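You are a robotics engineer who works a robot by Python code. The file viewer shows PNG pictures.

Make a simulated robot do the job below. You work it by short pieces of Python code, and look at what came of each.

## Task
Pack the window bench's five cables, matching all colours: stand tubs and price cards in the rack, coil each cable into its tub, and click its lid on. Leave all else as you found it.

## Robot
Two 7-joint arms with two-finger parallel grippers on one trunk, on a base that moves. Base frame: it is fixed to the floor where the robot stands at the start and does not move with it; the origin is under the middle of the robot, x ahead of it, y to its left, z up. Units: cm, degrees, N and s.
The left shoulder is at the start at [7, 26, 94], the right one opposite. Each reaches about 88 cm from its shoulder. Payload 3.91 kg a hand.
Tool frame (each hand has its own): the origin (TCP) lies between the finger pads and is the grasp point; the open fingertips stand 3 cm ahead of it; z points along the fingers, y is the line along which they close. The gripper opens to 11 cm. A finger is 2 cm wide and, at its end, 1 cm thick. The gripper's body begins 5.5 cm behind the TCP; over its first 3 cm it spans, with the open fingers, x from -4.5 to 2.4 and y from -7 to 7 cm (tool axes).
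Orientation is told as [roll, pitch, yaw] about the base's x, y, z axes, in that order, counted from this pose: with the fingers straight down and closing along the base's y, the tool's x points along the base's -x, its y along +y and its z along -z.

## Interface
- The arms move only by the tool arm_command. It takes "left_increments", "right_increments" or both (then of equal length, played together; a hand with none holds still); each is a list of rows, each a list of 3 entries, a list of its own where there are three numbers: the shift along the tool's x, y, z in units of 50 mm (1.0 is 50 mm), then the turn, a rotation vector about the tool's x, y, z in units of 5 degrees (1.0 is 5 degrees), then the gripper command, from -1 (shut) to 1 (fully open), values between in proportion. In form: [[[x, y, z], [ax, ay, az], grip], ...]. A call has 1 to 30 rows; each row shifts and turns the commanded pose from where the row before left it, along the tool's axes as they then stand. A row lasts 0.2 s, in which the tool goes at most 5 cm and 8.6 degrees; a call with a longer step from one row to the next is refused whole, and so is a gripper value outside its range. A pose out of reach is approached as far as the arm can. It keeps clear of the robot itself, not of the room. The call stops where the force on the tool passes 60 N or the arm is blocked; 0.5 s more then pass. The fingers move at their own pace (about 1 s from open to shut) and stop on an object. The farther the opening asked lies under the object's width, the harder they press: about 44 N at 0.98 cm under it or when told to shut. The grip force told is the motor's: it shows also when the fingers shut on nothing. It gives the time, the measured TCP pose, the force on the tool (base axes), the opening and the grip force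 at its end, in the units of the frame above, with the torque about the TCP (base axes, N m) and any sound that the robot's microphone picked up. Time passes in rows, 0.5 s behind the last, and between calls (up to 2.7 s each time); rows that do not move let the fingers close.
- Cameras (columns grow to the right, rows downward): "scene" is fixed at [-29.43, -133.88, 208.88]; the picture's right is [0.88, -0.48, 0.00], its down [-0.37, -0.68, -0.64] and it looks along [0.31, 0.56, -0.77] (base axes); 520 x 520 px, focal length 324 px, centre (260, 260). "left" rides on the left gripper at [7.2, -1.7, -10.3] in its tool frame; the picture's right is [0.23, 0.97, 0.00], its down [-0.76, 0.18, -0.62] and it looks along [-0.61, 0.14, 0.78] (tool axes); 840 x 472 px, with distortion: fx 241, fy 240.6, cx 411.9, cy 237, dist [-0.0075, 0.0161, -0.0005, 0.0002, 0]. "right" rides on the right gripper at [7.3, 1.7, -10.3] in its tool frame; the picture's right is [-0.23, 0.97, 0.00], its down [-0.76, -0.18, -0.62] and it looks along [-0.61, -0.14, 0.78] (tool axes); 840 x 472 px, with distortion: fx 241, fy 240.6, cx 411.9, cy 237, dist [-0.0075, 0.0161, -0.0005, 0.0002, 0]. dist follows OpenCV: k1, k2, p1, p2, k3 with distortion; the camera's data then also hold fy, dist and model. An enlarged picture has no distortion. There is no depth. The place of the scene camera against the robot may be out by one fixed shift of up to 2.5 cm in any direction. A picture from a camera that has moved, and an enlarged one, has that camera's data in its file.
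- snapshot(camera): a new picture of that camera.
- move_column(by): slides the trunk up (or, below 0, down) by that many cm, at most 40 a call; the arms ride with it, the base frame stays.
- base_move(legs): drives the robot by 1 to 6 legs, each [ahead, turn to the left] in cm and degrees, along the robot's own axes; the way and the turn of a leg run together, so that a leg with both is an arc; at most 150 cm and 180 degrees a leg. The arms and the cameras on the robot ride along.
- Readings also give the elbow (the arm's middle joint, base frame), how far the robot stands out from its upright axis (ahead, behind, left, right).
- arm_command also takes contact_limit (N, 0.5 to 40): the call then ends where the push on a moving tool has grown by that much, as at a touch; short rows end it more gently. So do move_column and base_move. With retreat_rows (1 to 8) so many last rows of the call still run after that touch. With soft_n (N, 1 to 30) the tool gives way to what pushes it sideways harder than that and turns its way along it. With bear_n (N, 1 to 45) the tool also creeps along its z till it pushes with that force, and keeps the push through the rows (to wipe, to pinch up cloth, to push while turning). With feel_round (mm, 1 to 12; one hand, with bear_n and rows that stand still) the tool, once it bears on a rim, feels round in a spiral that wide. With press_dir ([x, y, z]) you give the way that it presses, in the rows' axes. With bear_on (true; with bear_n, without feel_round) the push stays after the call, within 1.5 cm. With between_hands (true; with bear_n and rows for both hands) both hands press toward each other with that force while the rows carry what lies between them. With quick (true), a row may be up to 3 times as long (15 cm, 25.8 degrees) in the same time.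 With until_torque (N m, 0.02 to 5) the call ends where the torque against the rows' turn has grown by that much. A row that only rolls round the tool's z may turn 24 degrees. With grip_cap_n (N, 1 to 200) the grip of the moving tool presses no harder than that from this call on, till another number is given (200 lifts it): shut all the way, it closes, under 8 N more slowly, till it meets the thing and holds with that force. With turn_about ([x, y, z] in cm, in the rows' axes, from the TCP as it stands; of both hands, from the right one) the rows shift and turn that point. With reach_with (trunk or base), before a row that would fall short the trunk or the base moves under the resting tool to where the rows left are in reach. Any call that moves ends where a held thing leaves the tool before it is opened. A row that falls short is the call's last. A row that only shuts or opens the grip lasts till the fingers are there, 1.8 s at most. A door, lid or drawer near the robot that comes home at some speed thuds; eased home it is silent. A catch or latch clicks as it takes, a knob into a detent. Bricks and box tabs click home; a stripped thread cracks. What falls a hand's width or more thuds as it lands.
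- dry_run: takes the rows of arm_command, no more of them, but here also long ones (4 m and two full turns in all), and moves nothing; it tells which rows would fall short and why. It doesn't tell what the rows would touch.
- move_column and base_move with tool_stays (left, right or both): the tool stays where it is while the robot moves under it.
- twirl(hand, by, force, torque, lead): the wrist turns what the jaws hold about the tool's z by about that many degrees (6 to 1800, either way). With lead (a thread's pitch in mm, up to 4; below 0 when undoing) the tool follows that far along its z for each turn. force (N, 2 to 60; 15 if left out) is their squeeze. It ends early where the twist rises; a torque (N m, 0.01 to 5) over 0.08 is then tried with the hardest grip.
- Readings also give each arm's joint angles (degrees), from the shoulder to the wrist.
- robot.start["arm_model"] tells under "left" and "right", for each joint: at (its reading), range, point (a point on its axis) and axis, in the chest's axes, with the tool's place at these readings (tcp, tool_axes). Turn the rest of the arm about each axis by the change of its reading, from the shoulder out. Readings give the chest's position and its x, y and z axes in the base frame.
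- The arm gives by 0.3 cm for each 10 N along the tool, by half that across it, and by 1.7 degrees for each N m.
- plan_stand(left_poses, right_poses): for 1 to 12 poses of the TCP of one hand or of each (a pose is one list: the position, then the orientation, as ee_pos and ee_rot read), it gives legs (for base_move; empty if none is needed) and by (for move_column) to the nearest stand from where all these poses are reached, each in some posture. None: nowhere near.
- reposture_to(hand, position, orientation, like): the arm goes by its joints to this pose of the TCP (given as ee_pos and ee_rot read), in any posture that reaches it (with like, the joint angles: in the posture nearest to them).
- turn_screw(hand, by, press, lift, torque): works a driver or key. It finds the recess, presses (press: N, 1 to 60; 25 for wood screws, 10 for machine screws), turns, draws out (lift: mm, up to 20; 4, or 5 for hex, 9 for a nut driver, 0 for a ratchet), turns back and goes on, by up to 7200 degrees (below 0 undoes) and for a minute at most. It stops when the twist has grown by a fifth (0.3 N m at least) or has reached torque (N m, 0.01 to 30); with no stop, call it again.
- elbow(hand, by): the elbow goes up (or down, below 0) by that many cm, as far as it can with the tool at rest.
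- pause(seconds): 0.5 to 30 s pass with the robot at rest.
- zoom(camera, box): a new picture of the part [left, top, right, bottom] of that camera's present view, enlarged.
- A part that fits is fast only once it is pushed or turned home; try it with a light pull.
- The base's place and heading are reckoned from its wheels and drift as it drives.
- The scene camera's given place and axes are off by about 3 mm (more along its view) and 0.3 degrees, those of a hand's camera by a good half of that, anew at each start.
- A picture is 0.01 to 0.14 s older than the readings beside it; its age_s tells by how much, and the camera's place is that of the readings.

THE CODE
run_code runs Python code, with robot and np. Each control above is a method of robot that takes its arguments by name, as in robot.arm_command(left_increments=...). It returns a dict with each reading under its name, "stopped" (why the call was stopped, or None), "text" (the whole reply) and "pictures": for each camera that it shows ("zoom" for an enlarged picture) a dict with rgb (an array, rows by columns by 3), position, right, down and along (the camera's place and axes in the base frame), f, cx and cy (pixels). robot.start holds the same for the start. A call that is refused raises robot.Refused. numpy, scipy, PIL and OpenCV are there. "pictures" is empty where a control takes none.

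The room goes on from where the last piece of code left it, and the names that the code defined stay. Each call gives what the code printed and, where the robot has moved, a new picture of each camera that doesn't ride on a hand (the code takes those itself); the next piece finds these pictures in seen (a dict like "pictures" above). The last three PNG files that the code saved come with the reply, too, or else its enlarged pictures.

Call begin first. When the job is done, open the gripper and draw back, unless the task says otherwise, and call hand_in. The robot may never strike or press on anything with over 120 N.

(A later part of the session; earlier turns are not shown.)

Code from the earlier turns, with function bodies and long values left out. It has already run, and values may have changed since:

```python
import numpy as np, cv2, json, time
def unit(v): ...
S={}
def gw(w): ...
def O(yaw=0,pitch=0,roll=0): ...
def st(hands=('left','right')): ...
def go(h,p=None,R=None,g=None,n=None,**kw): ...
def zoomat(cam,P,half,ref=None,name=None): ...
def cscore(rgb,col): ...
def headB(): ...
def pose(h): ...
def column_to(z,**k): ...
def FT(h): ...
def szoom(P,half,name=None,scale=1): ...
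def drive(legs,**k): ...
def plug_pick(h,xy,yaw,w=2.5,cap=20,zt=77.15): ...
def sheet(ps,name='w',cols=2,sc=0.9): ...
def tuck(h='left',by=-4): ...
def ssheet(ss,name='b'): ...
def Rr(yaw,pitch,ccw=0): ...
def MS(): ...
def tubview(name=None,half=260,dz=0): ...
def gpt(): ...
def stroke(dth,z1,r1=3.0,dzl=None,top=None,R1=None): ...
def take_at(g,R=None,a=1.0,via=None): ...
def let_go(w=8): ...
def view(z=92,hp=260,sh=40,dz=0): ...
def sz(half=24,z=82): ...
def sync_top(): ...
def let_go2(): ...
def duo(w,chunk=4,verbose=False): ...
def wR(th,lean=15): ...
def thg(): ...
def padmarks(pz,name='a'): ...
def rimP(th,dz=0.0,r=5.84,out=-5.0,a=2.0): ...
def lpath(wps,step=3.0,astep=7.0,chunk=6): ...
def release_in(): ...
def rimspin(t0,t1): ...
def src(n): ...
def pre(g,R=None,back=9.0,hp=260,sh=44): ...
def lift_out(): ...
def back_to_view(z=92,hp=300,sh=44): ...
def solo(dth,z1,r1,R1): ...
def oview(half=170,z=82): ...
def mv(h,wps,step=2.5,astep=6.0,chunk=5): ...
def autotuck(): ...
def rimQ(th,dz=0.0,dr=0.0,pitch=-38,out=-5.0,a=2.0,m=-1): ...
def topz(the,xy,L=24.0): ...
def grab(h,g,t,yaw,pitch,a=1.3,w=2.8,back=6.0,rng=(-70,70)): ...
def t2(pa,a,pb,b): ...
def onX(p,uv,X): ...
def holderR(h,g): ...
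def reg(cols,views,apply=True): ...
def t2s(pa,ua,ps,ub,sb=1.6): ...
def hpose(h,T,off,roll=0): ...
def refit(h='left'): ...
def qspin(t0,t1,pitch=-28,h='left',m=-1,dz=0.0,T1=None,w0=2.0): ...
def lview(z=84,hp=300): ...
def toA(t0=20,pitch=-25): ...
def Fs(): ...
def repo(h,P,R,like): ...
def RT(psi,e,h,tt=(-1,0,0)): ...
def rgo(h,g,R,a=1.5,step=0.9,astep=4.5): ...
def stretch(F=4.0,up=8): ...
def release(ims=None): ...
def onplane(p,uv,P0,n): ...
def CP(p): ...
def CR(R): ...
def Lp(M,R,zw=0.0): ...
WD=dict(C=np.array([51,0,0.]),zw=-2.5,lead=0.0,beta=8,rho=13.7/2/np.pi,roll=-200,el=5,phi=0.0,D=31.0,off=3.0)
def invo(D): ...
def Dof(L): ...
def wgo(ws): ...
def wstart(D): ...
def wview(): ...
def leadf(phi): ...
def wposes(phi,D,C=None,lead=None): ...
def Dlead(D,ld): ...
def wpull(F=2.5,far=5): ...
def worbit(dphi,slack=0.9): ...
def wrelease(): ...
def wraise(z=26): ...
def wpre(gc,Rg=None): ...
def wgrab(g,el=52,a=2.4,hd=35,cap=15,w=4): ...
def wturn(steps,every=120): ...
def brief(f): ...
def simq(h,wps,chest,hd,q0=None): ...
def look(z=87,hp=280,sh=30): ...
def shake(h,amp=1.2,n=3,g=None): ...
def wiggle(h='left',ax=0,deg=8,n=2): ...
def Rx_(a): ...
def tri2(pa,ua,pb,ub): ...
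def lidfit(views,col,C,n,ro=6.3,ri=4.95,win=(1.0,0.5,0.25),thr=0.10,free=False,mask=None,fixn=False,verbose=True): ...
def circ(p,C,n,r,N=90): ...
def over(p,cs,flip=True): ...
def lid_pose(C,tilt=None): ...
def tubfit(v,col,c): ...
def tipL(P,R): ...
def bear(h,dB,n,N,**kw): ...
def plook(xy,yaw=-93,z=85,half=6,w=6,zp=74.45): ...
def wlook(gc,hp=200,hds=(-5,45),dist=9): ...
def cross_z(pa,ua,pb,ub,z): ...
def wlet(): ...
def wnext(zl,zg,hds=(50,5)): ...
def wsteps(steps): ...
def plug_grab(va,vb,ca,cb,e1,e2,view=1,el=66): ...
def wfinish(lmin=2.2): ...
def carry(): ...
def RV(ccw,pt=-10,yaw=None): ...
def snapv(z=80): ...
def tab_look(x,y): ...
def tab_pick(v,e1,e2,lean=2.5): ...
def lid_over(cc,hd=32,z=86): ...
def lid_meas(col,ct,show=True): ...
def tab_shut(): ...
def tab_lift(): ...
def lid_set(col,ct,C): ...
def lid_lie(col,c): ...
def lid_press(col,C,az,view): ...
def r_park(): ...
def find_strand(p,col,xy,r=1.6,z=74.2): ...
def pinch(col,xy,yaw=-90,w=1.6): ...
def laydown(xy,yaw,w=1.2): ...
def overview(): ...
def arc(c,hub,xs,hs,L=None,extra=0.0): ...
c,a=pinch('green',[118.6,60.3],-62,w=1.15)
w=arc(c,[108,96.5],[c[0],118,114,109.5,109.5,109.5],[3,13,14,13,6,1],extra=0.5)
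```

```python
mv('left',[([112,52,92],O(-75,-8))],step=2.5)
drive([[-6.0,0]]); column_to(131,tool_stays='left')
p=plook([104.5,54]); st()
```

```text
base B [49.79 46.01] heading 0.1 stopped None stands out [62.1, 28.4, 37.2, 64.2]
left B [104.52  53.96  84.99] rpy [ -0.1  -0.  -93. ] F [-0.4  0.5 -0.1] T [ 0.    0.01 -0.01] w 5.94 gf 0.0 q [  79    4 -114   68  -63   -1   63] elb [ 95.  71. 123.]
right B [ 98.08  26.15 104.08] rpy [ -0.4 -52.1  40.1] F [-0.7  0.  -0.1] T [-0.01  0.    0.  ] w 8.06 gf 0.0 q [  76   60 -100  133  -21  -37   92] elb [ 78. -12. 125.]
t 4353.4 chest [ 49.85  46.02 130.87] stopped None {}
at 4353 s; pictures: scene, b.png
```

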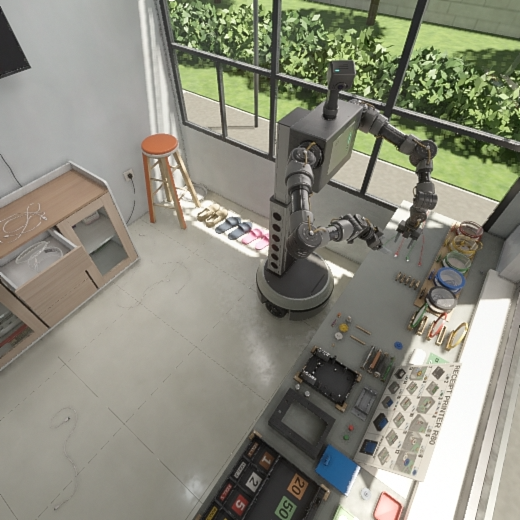

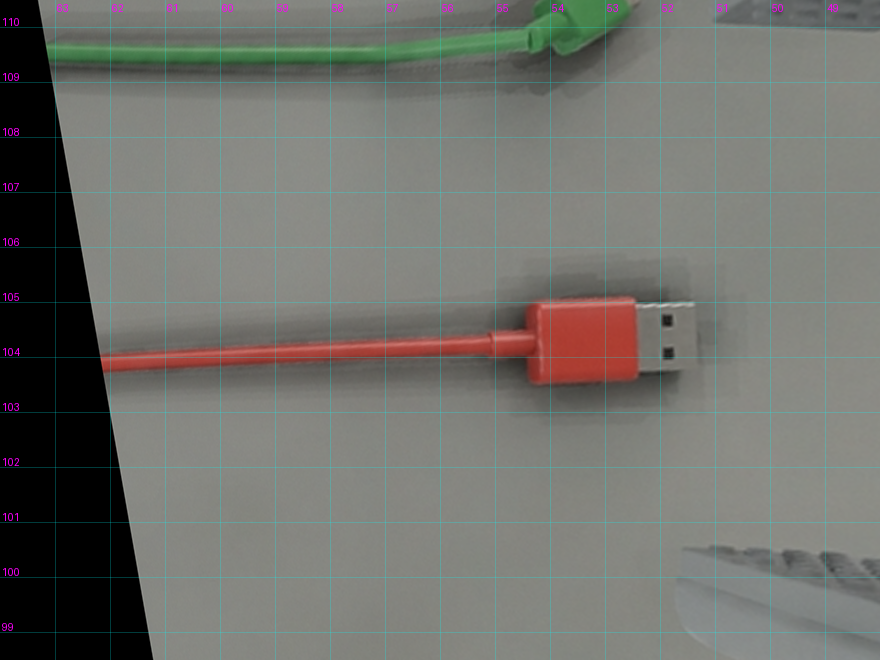

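```python
plug_pick('left',[104.3,53.45],-89,w=2.6,cap=25)
assert 1.25<S['left_gripper_width']<1.7
mv('left',[([104.5,53.3,81],O(-89)),([107,55,90],O(-68,-22))],step=1.5,astep=5,chunk=6)
column_to(142.5)
tuck('left',-14); tuck('left',-5)
mv('left',[([110,61,110],O(-30,-55)),([113,67,120],O(-10,-72))],step=1.5,astep=5,chunk=4)
ss=[szoom([110,74,80],50)]
mv('left',[([114,70,135],O(-3,-88))],step=1.5,astep=5,chunk=5); ss.append(szoom([110,74,80],50))
mv('left',[([115,66,155],O(-3,-95))],step=1.5,astep=5,chunk=5); ss.append(szoom([110,74,80],50))
ssheet(ss); st('left')
```

```text
left B [104.29  53.47  77.19] rpy [ -0.1  -0.  -89. ] F [-0.4  0.   0.3] T [0.05 0.02 0.05] w 1.41 gf 22.4 q [  70   -1 -117   53  -57   -1   59] elb [ 93.  68. 117.]
t 4359.0 chest [ 49.84  46.02 130.87] stopped None {}
  tuck left [ 92.1  83.2 133.6] -> [ 87.1  80.5 121.1] [ 51  16 -49  77 -83 -34  59]
  tuck left [ 87.1  80.5 121.1] -> [ 87.3  80.4 121.1] [ 51  16 -49  77 -83 -34  59]
left B [114.97  66.07 155.01] rpy [-179.4  -85.   176.5] F [-0.3  0.1 -0.1] T [-0.01  0.02 -0.02] w 1.41 gf 22.1 q [ 57   8 -20 118  17 -79   5] elb [ 91.  76. 125.]
t 4384.2 chest [ 49.84  46.   142.59] stopped None {}
at 4385 s; pictures: scene, b.png
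```

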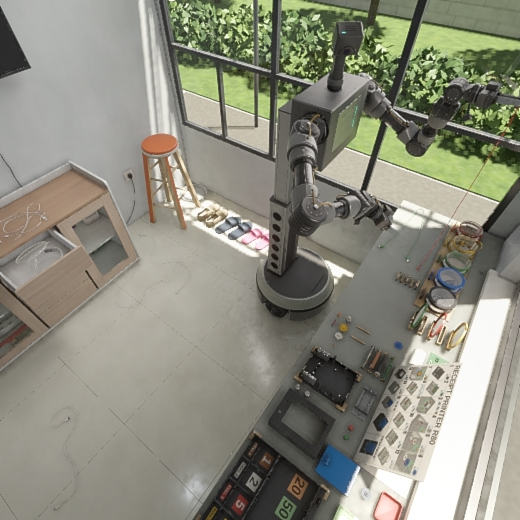

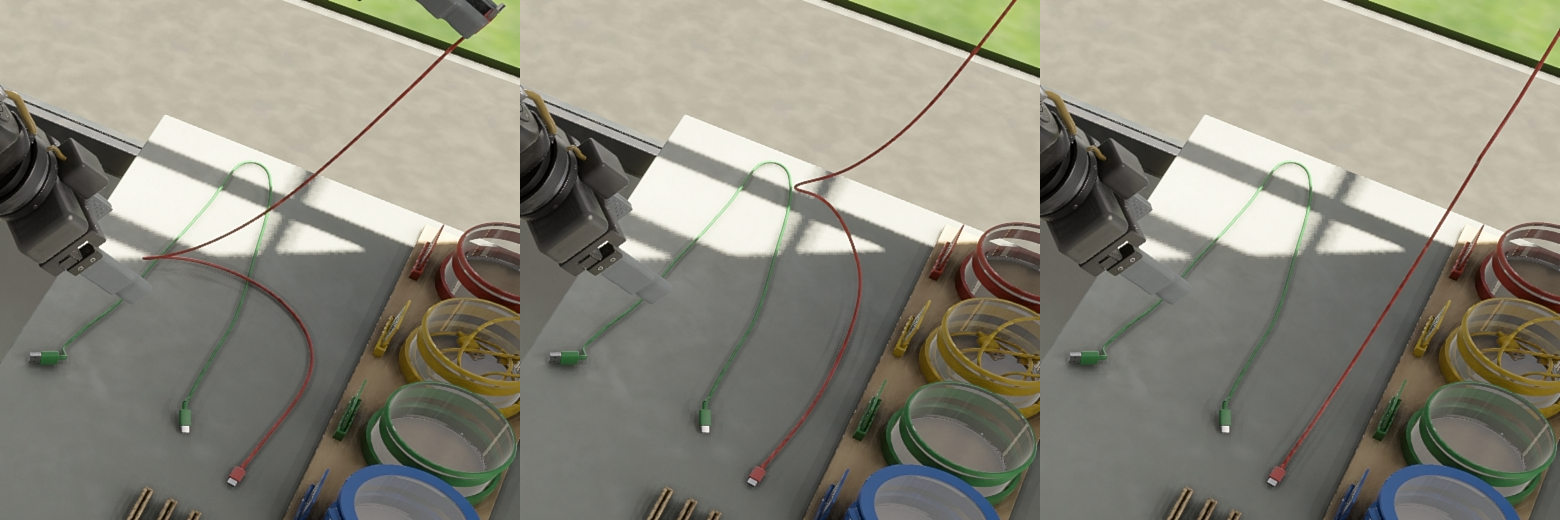

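```python
def to_wind():
    mv('right',[(CP([48,-22,-28]),CR(O(42,-60)),gw(5))],step=2.5,astep=7,chunk=8)
    drive([[0,-15.0-headB()]])
    mv('left',[Lp([54,0,33],Rr(-50,-115,0),2.2),Lp([52,0,28],Rr(-70,-115,0),2.2)],step=1.5,astep=4,chunk=6)
    mv('left',[Lp([52,0,28],Rr(-70,-115,k),2.2) for k in (-50,-100,-150,-200)],step=1.5,astep=6,chunk=8)
    s=szoom(pose('left')[0],18); a=zoomat('left',pose('left')[0],200,name='a')
    tuck('right',-15)
    mv('right',[Lp([50,-12,-24],O(50,-95),2.2),Lp([48,-8,-14],O(52,-120),2.2)],step=2.5,astep=6,chunk=8)
    tuck('right',-8)
    vs=wlook([54.5,1,-7],hds=(50,5)); ssheet([s,szoom(CP([54,0,-10]),70)]); return vs
mv('left',[([115,58,166],O(-5,-100)),([114,56,176],O(-10,-105)),([108,50,177],O(-25,-112))],step=1.0,astep=4,chunk=6)
va,vb=to_wind(); st()
```

```text
base B [50.12 46.26] heading -15.3 stopped None stands out [61.6, 28.4, 33.5, 66.3]
  tuck right [ 57.  -17.2 133.8] -> [ 51.4 -10.8 119. ] [ 15  50 -22 130 -46 -29  71]
  tuck right [ 52.1   7.  106.3] -> [ 52.4  13.4 104.9] [  1   8  -6 123 -34   9  29]
left B [ 99.91  34.46 169.13] rpy [-143.5   58.4  -44. ] F [-0.2 -0.7 -0.4] T [-0.01  0.    0.02] w 1.41 gf 22.3 q [  76   12  -18  111  -45  -16 -111] elb [101.  66. 136.]
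right B [ 92.53  34.87 132.41] rpy [180. -40. 170.] F [-0.  -0.4 -0.5] T [ 0.03  0.01 -0.04] w 5.03 gf 0.1 q [  2  -8 -48 114  26  26 -26] elb [ 56.  25. 105.]
t 4429.6 chest [ 49.82  46.03 142.04] stopped None {}
at 4430 s; pictures: scene, a.png, w.png, b.png
```

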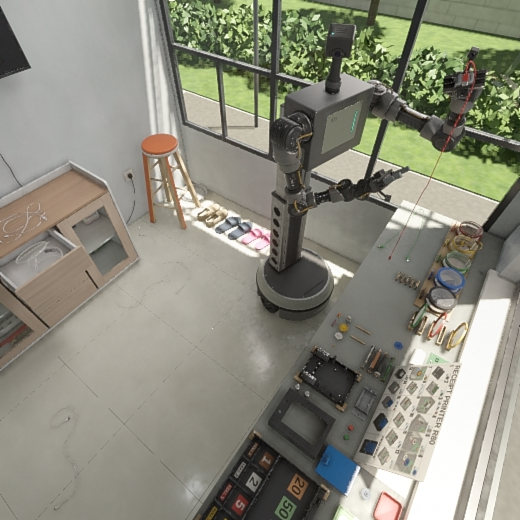

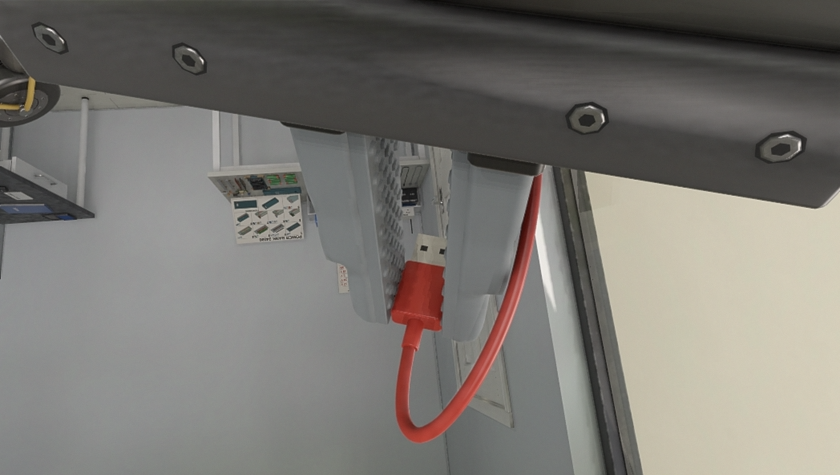

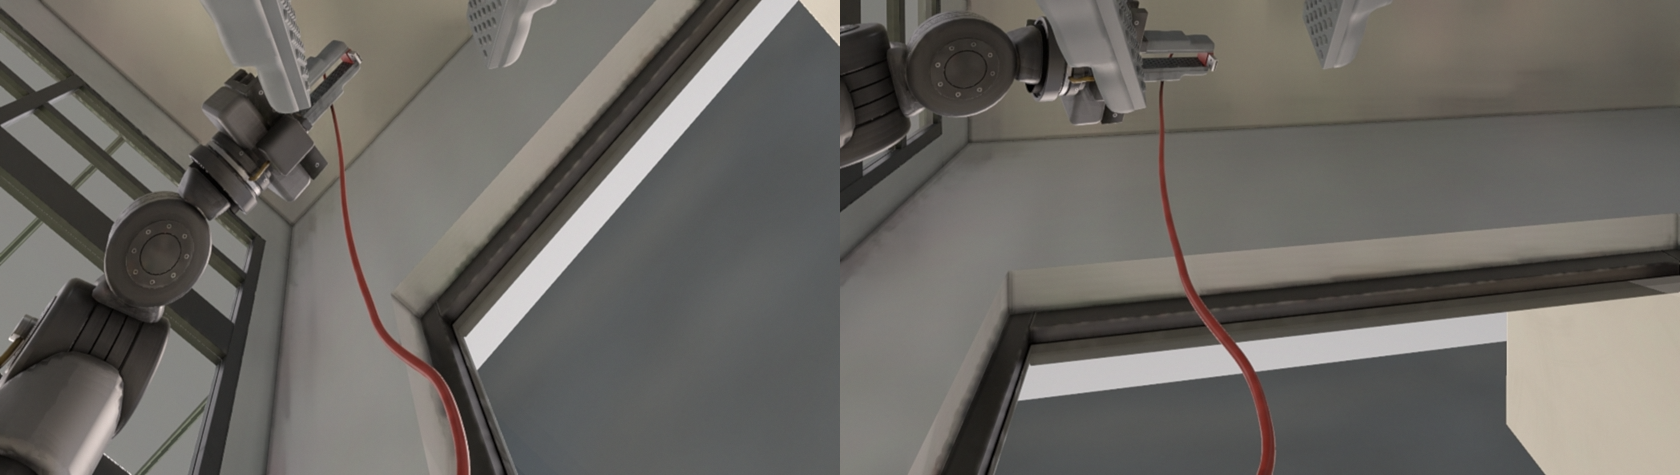

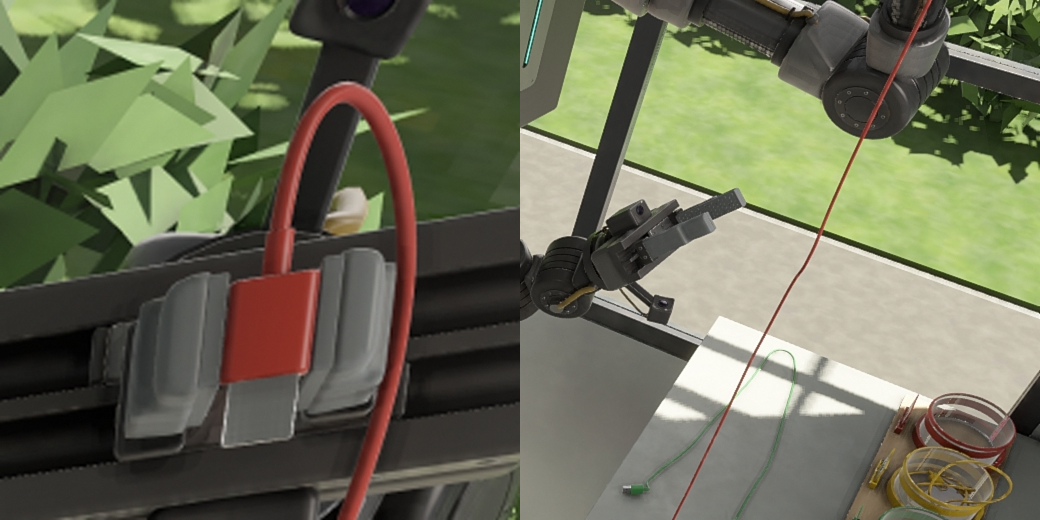

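```python
def trace(v,col,r0=150,r1=470):
    sc=cscore(v['rgb'],col)[::-1,::-1]; sc=cv2.GaussianBlur(sc.astype(np.float32),(0,0),1.5); out=[]
    for r in range(r0,r1+1,12):
        row=sc[r]; i=int(row.argmax())
        if row[i]<0.35*sc[r0:r1].max(): continue
        j=np.arange(max(0,i-14),min(len(row),i+15)); w=np.clip(row[j]-0.5*row[i],0,None); out.append(((j*w).sum()/w.sum(),r))
    return out
def strand_grab(va,vb,col,dist):
    ua,ub=trace(va,col),trace(vb,col); pl,RL=pose('left'); z=(pl+WD['zw']*RL[:,2])[2]-dist
    pts=[cross_z(va,ua,vb,ub,z+k) for k in (2,1,0,-1)]; print(pts)
    wgrab(pts[2],el=55,a=1.9,hd=20,cap=20)
    return 0.15<S['right_gripper_width']<0.4
WD.update(phi=0,rho=15.3/2/np.pi,zw=-2.2,over=8.0,lead=-1.2)
if strand_grab(va,vb,'red',33.0):
    wstart(31); ok=wpull()
    if ok: wturn([60]*6)
```

```text
[array([103.36,  35.19, 137.21]), array([103.52,  34.72, 136.21]), array([103.61,  34.24, 135.21]), array([103.64,  33.92, 134.21])]
right B [102.57  34.19 133.63] rpy [ 179.8  -35.1 -174.7] F [-0.3  0.1  0.8] T [ 0.   -0.04  0.03] w 0.26 gf 21.9 q [ 18  -7 -40  97  19  28  -4] elb [ 66.  21. 107.]
t 4437.0 chest [ 49.92  46.11 142.09] stopped None {}
dist 33.3
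phi    0  D 31.00 -> 34.53  len 30.79  F 1.0  0.26 1.41
phi   60  D 31.07 -> 31.75  len 28.02  F 1.3  0.27 1.41
phi  120  D 28.29 -> 29.02  len 25.30  F 1.2  0.27 1.41
phi  180  D 25.56 -> 26.47  len 22.76  F 1.0  0.25 1.41
phi  240  D 23.00 -> 24.14  len 20.44  F 1.8  0.25 1.41
phi  300  D 20.67 -> 21.56  len 17.88  F 1.4  0.25 1.41
phi  360  D 18.09 -> 18.98  len 15.31  F 1.2  0.25 1.41
at 4475 s; pictures: scene, b.png, w.png, c.png
```

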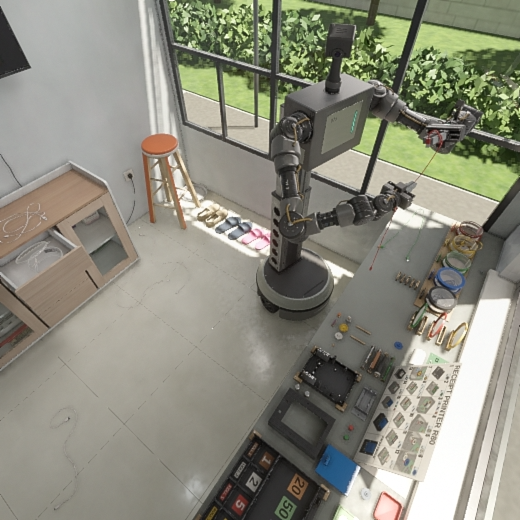

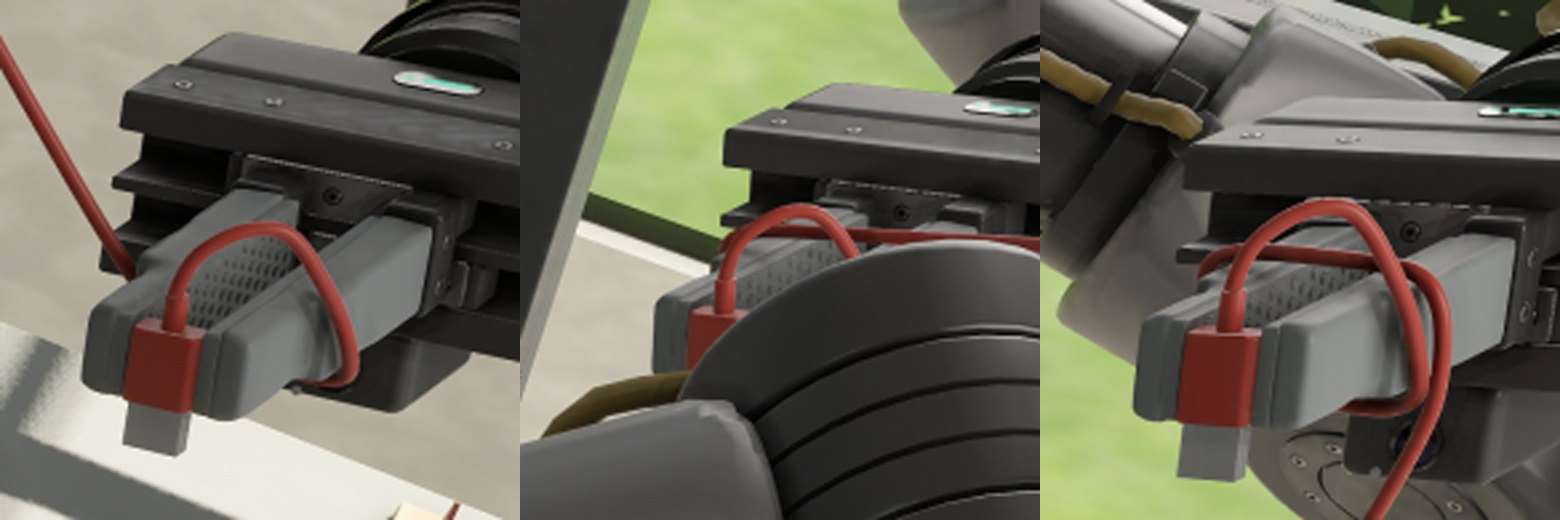

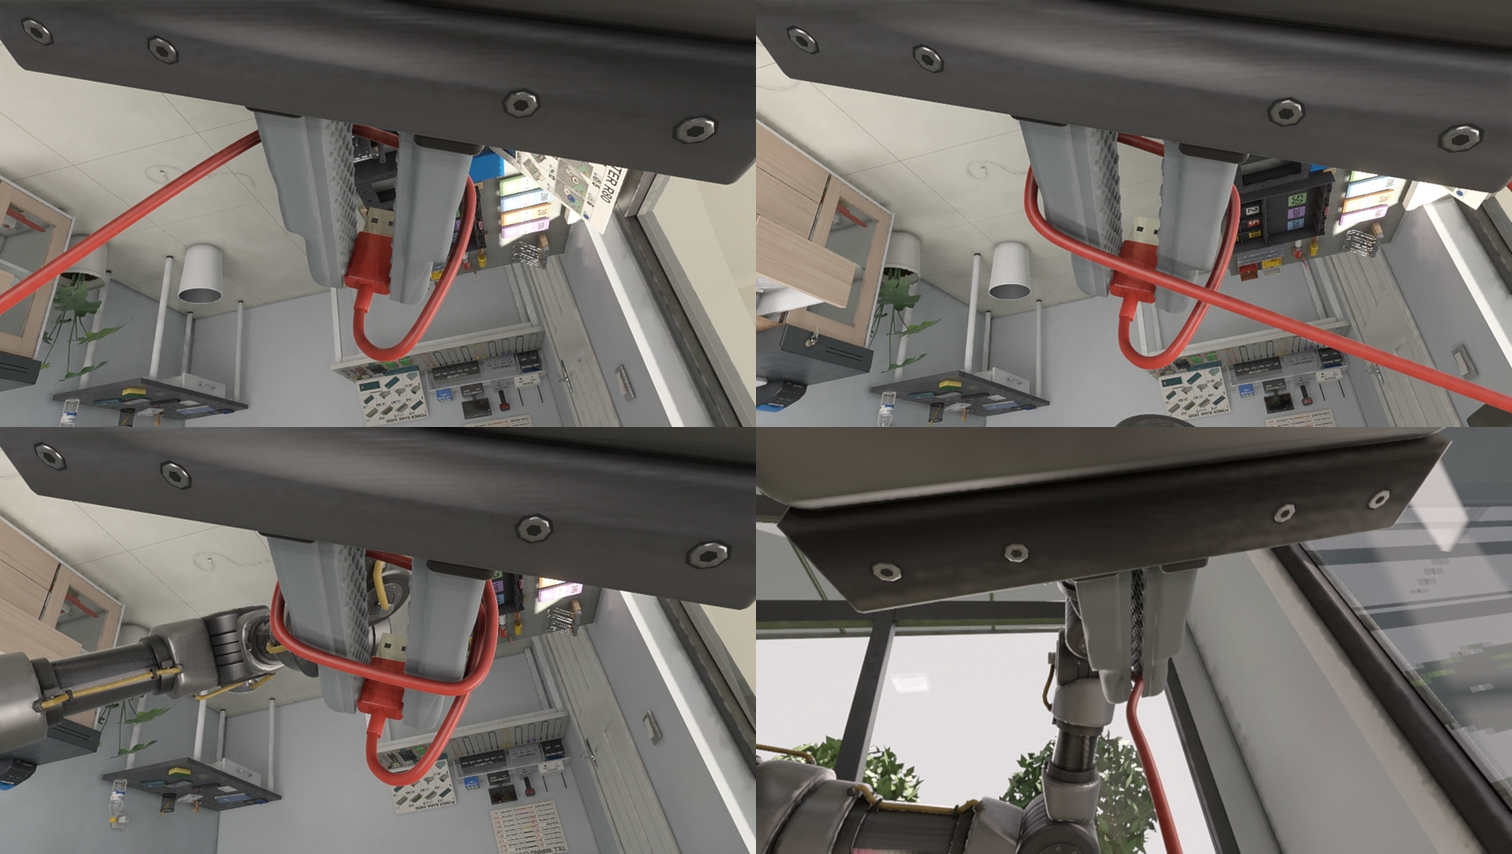

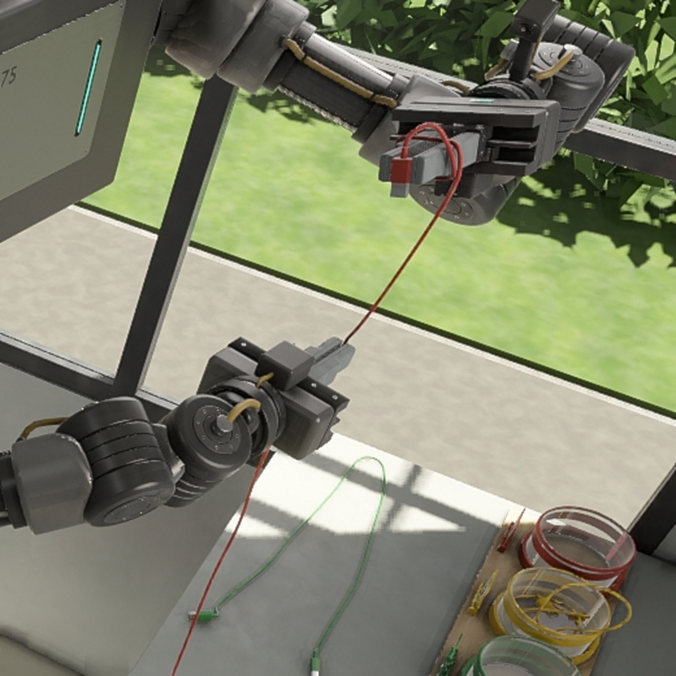

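```python
ok=wfinish(2.6); print(WD['phi'])
if ok:
    wlet(); va,vb=wnext(27,-8); st()
```

```text
phi  420  D 15.49 -> 15.89  len 12.25  F 2.0  0.29 1.41
phi  480  D 12.39 -> 13.29  len 9.69  F 0.6  0.29 1.41
phi  540  D 9.76 -> 12.08  len 8.50  F 1.0  0.26 1.41
phi  600  D 8.53 -> 9.54  len 6.03  F 1.2  0.26 1.41
Traceback (most recent call last):
  File "code512", line 1, in <module>
    ok=wfinish(2.6); print(WD['phi'])
  File "code489", line 7, in wfinish
    worbit(dphi)
    ~~~~~~^^^^^^
  File "code412", line 10, in worbit
    wgo(ws); WD['phi']+=dphi; WD['D']=D
    ~~~^^^^
  File "code408", line 16, in wgo
    if F>9: raise Unsafe('tension %.1f'%F)
            ^^^^^^^^^^^^^^^^^^^^^^^^^^^^^^
Unsafe: tension 20.1
at 4492 s; pictures: scene
```

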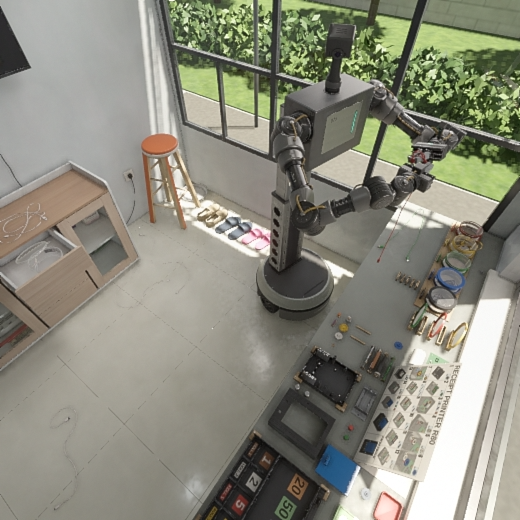

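```python
st()
pl,RL=pose('left'); p,R=pose('right'); print('R tip in L frame',RL.T@(p+3*R[:,2]-pl))
s,a=wview(); b=zoomat('right',pl,200); ssheet([s]); sheet([a,b])
```

```text
left B [ 96.67  31.5  143.1 ] rpy [-104.5   70.6  -28. ] F [  7.5  10.4 -15.2] T [-0.03  0.46  0.36] w 1.4 gf 21.5 q [  59   24  -38  114  -41    9 -121] elb [ 98.  74. 126.]
right B [101.22  29.52 141.52] rpy [  1.  -88.1  78.2] F [ -7.  -10.4  15.7] T [0.44 0.09 0.31] w 0.29 gf 22.5 q [ 67  30 -44 100 -46  27  73] elb [ 77.  -7. 131.]
t 4491.7 chest [ 49.94  46.06 142.09] stopped None {}
R tip in L frame [-2.93 -3.98 -2.33]
at 4494 s; pictures: b.png, w.png
```

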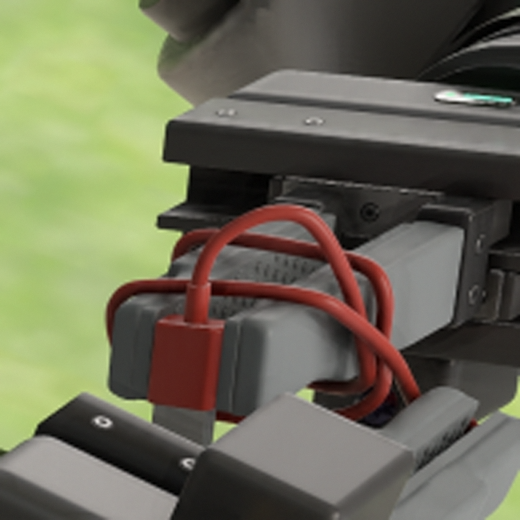

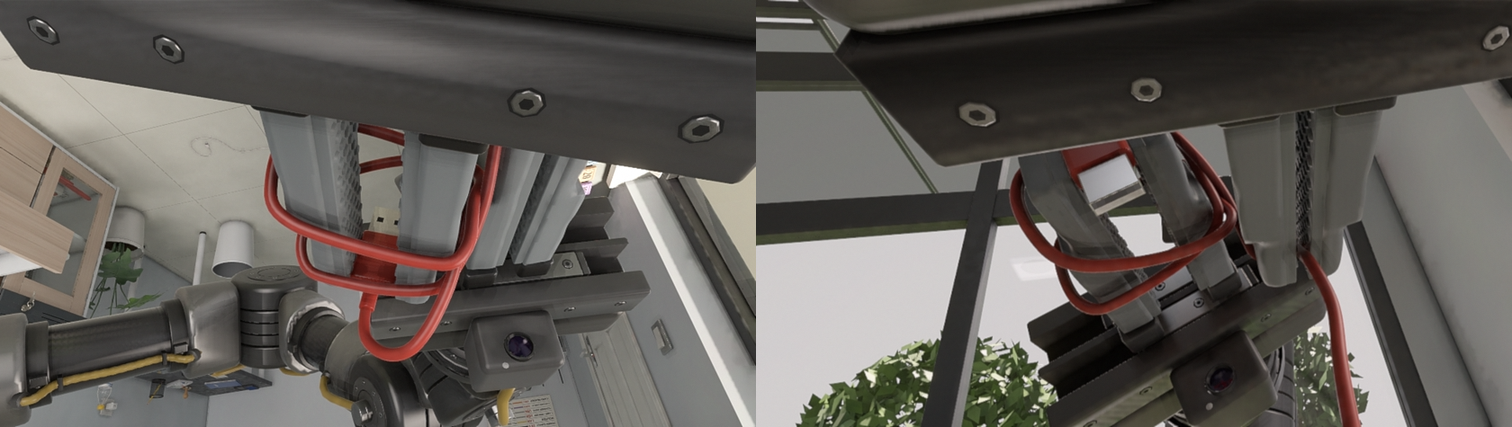

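```python
F=FT('right')[0]; p,R=pose('right'); go('right',p+0.9*unit(F),R,quiet=True); print(FT('right')[0])
# where on the orbit are we
best=min(((np.linalg.norm((wposes(ph,D)[1][0]-wposes(ph,D)[0][0])-(pose('right')[0]-pose('left')[0])),ph,D) for ph in range(600,670,4) for D in np.arange(4,9,0.25))); print(best)
_,ph0,D0=best
ws=[]
for ph in np.arange(ph0-6,359,-7.0):
    D=max(D0,Dof(15.3-WD['rho']*np.radians(ph-360)-1.6)); ld=min(leadf(ph),0.6*D); ws.append(wposes(ph,D,lead=ld))
wgo(ws); WD['phi']=360; WD['D']=D
ok=wpull(); s,a=wview(); ssheet([s]); sheet([a])
```

```text
[-2.4  -6.76  8.7 ]
(np.float64(1.3324885054758666), 644, np.float64(4.75))
Traceback (most recent call last):
  File "code514", line 8, in <module>
    wgo(ws); WD['phi']=360; WD['D']=D
    ~~~^^^^
  File "code408", line 16, in wgo
    if F>9: raise Unsafe('tension %.1f'%F)
            ^^^^^^^^^^^^^^^^^^^^^^^^^^^^^^
Unsafe: tension 17.4
at 4502 s; pictures: scene
```

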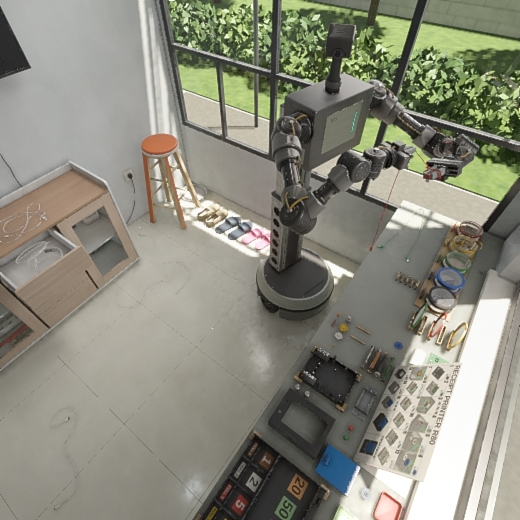

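```python
F=FT('right')[0]; p,R=pose('right'); go('right',p+2.0*unit(F),R,quiet=True); print(FT('right')[0])
pl,RL=pose('left'); p,R=pose('right'); print('R tip in L frame',RL.T@(p+3*R[:,2]-pl))
s,a=wview(); b=zoomat('right',pl,160); ssheet([s]); sheet([a,b],sc=1.0); st()
```

```text
[ 0.39 -0.99 -0.1 ]
R tip in L frame [7.51 6.69 0.79]
left B [104.33  30.12 139.71] rpy [-104.3   69.3  -28.3] F [-0.9  0.5  0.4] T [-0.01 -0.05 -0.01] w 1.4 gf 22.3 q [  61   23  -42   95  -41   22 -133] elb [ 99.  73. 127.]
right B [ 94.7   29.21 144.87] rpy [ -0.  -83.2  71.1] F [ 0.4 -1.  -0.1] T [ 0.02 -0.01 -0.03] w 0.28 gf 22.8 q [ 68  36 -38 120 -48  12  90] elb [ 75.  -9. 132.]
t 4504.5 chest [ 49.87  45.96 142.09] stopped None {}
at 4505 s; pictures: scene, b.png, w.png
```

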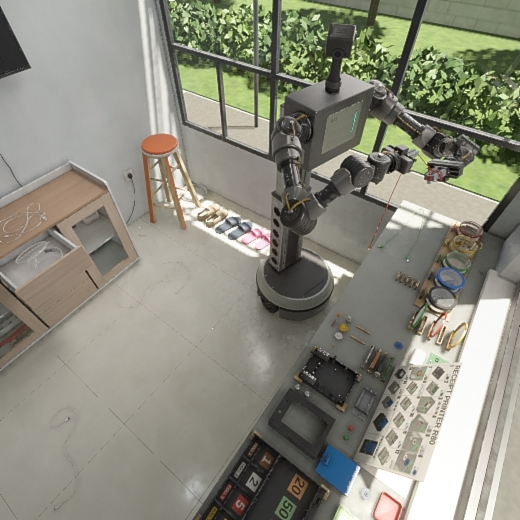

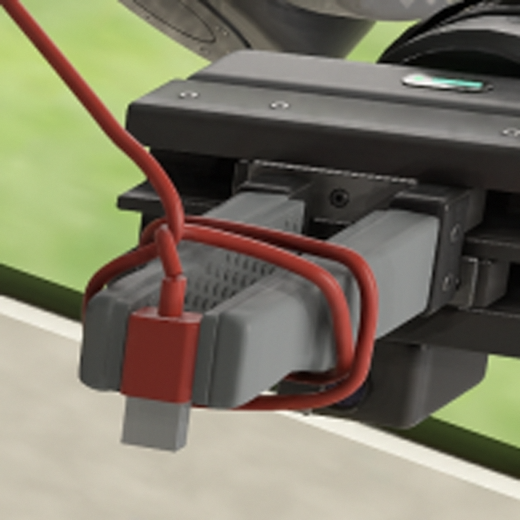

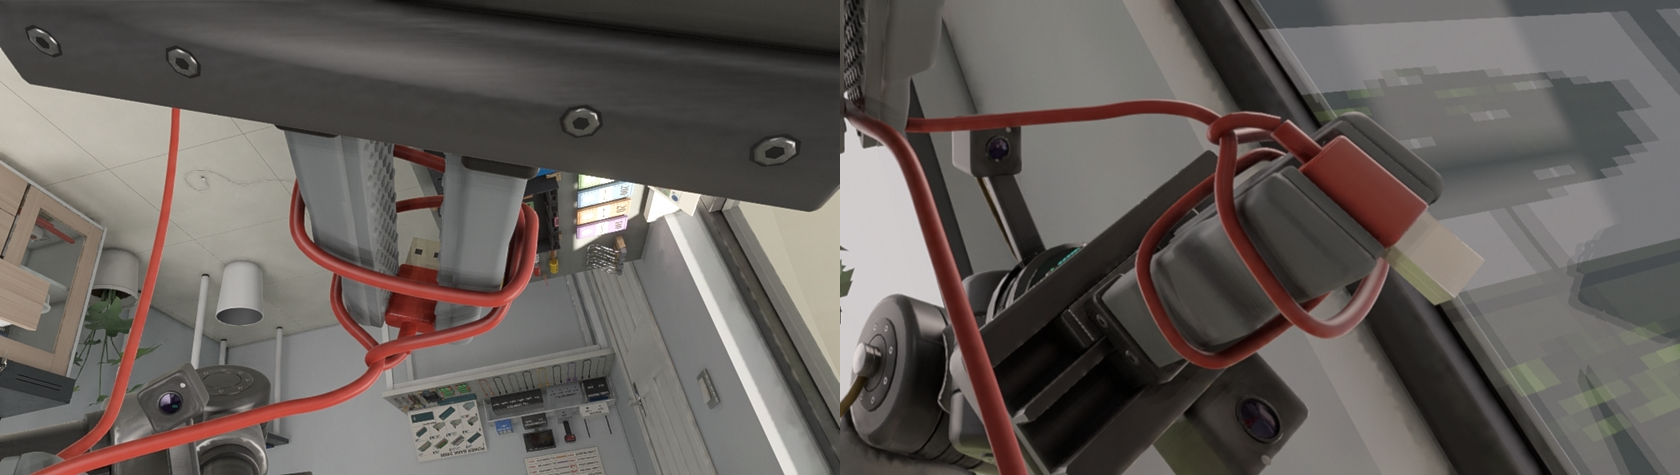

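```python
kp=[(480,9.0,4.5),(495,7.6,7.0),(520,6.5,7.7),(551,6.5,7.6),(582,6.6,5.5),(605,6.3,2.5),(620,6.0,1.0)]
ws=[]
for a_,b_ in zip(kp[:-1],kp[1:]):
    for t in (0.33,0.67,1.0):
        ph,D,ld=np.array(a_)*(1-t)+np.array(b_)*t; ws.append(wposes(ph,D,lead=ld))
wgo([wposes(*kp[0][:2],lead=kp[0][2])]+ws); WD['phi']=620; WD['D']=6.0
ok=wpull(); s,a=wview()
wlet(); va,vb=wnext(27,-8); st()
```

```text
phi  620  D 6.00 -> 7.68  len 4.25  F 1.3  0.28 1.41
left B [100.01  30.66 169.7 ] rpy [-128.1   65.2  -40.4] F [-0.6 -0.   0.6] T [-0.02  0.02  0.05] w 1.41 gf 22.7 q [  88   17  -33   99  -41    1 -104] elb [102.  69. 143.]
right B [ 92.54  34.87 131.52] rpy [-180.  -40.  170.] F [-0.1 -0.  -0.1] T [-0.   -0.01  0.  ] w 5.05 gf 0.1 q [  2  -7 -49 113  27  27 -25] elb [ 56.  24. 105.]
t 4534.2 chest [ 49.9   46.17 142.16] stopped None {}
at 4534 s; pictures: scene, w.png, b.png, a.png
```

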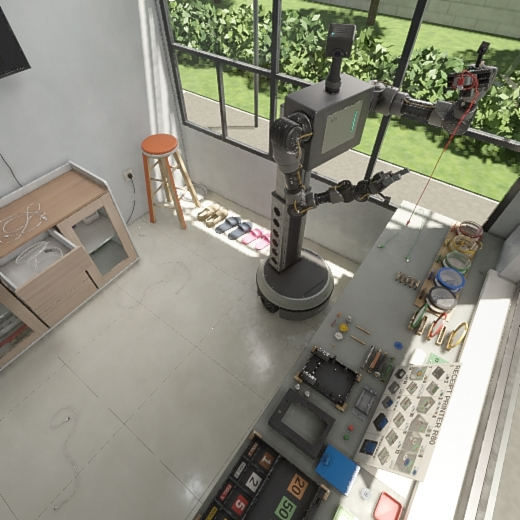

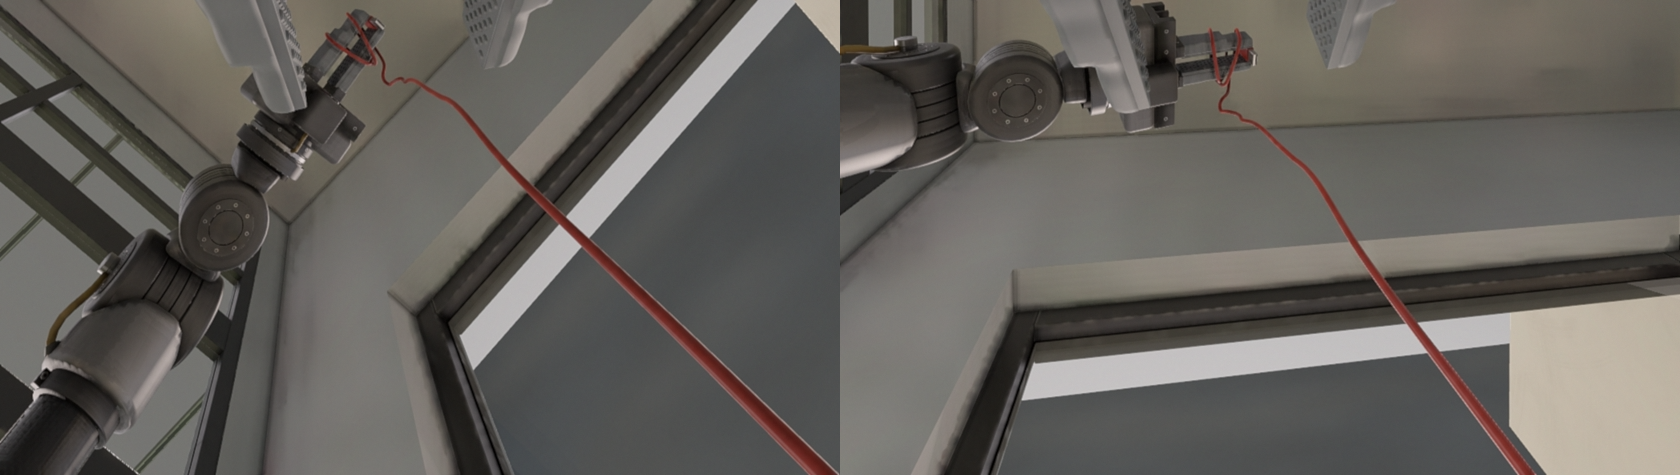

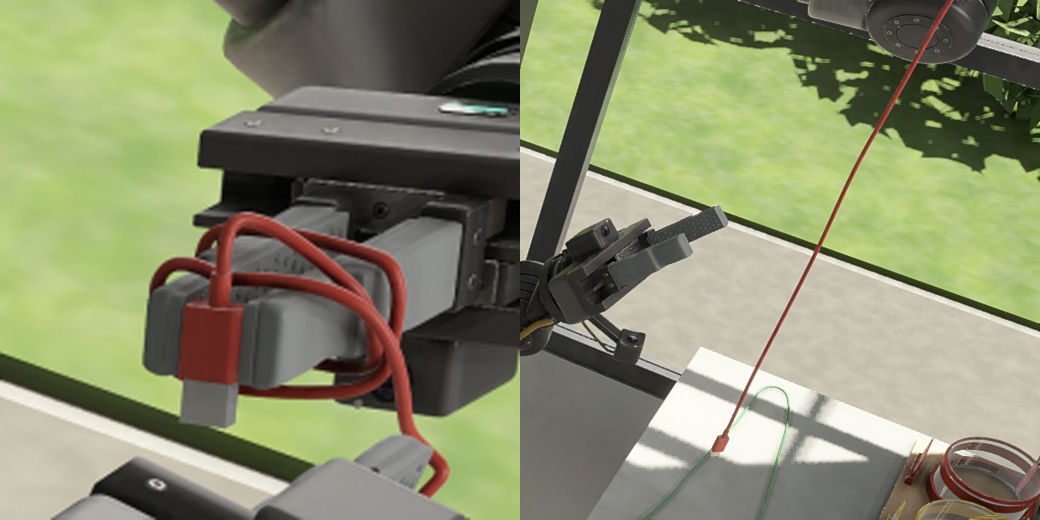

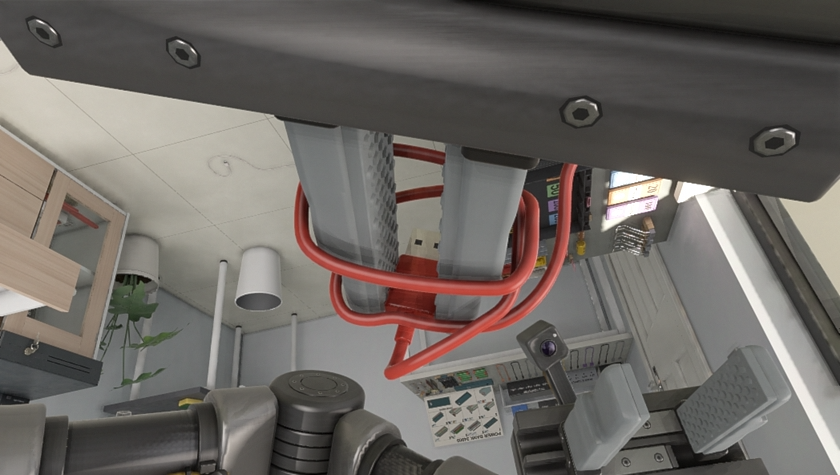

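```python
WD.update(phi=720,over=12.8,lead=-7.0)
if strand_grab(va,vb,'red',32.5):
    wstart(31); ok=wpull()
    if ok: wturn([45,45,30,60,60,60,60],every=30)
```

```text
[array([103.7 ,  28.31, 138.63]), array([103.68,  28.31, 137.63]), array([103.68,  28.31, 136.63]), array([103.66,  28.29, 135.63])]
right B [102.58  28.21 135.  ] rpy [ 179.8  -34.9 -174.7] F [ 0.1 -0.4  0.3] T [ 0.01 -0.04  0.  ] w 0.24 gf 17.3 q [ 19  -1 -36 102  19  25   2] elb [ 66.  17. 107.]
t 4540.8 chest [ 49.89  46.16 142.16] stopped None {}
dist 33.0
phi  720  D 31.00 -> 33.99  len 30.25  F 0.9  0.24 1.41
phi  765  D 31.17 -> 32.16  len 28.42  F 1.1  0.24 1.41
phi  810  D 29.34 -> 30.18  len 26.45  F 1.3  0.24 1.41
phi  840  D 28.00 -> 28.91  len 25.18  F 1.8  0.24 1.41
phi  900  D 25.44 -> 26.52  len 22.81  F 1.5  0.24 1.41
phi  960  D 23.06 -> 25.38  len 21.67  F 2.0  0.24 1.41
phi 1020  D 21.91 -> 21.97  len 18.28  F 1.1  0.24 1.41
phi 1080  D 18.49 -> 19.70  len 16.02  F 0.8  0.24 1.41
at 4580 s; pictures: scene, b.png, w.png, c.png
```

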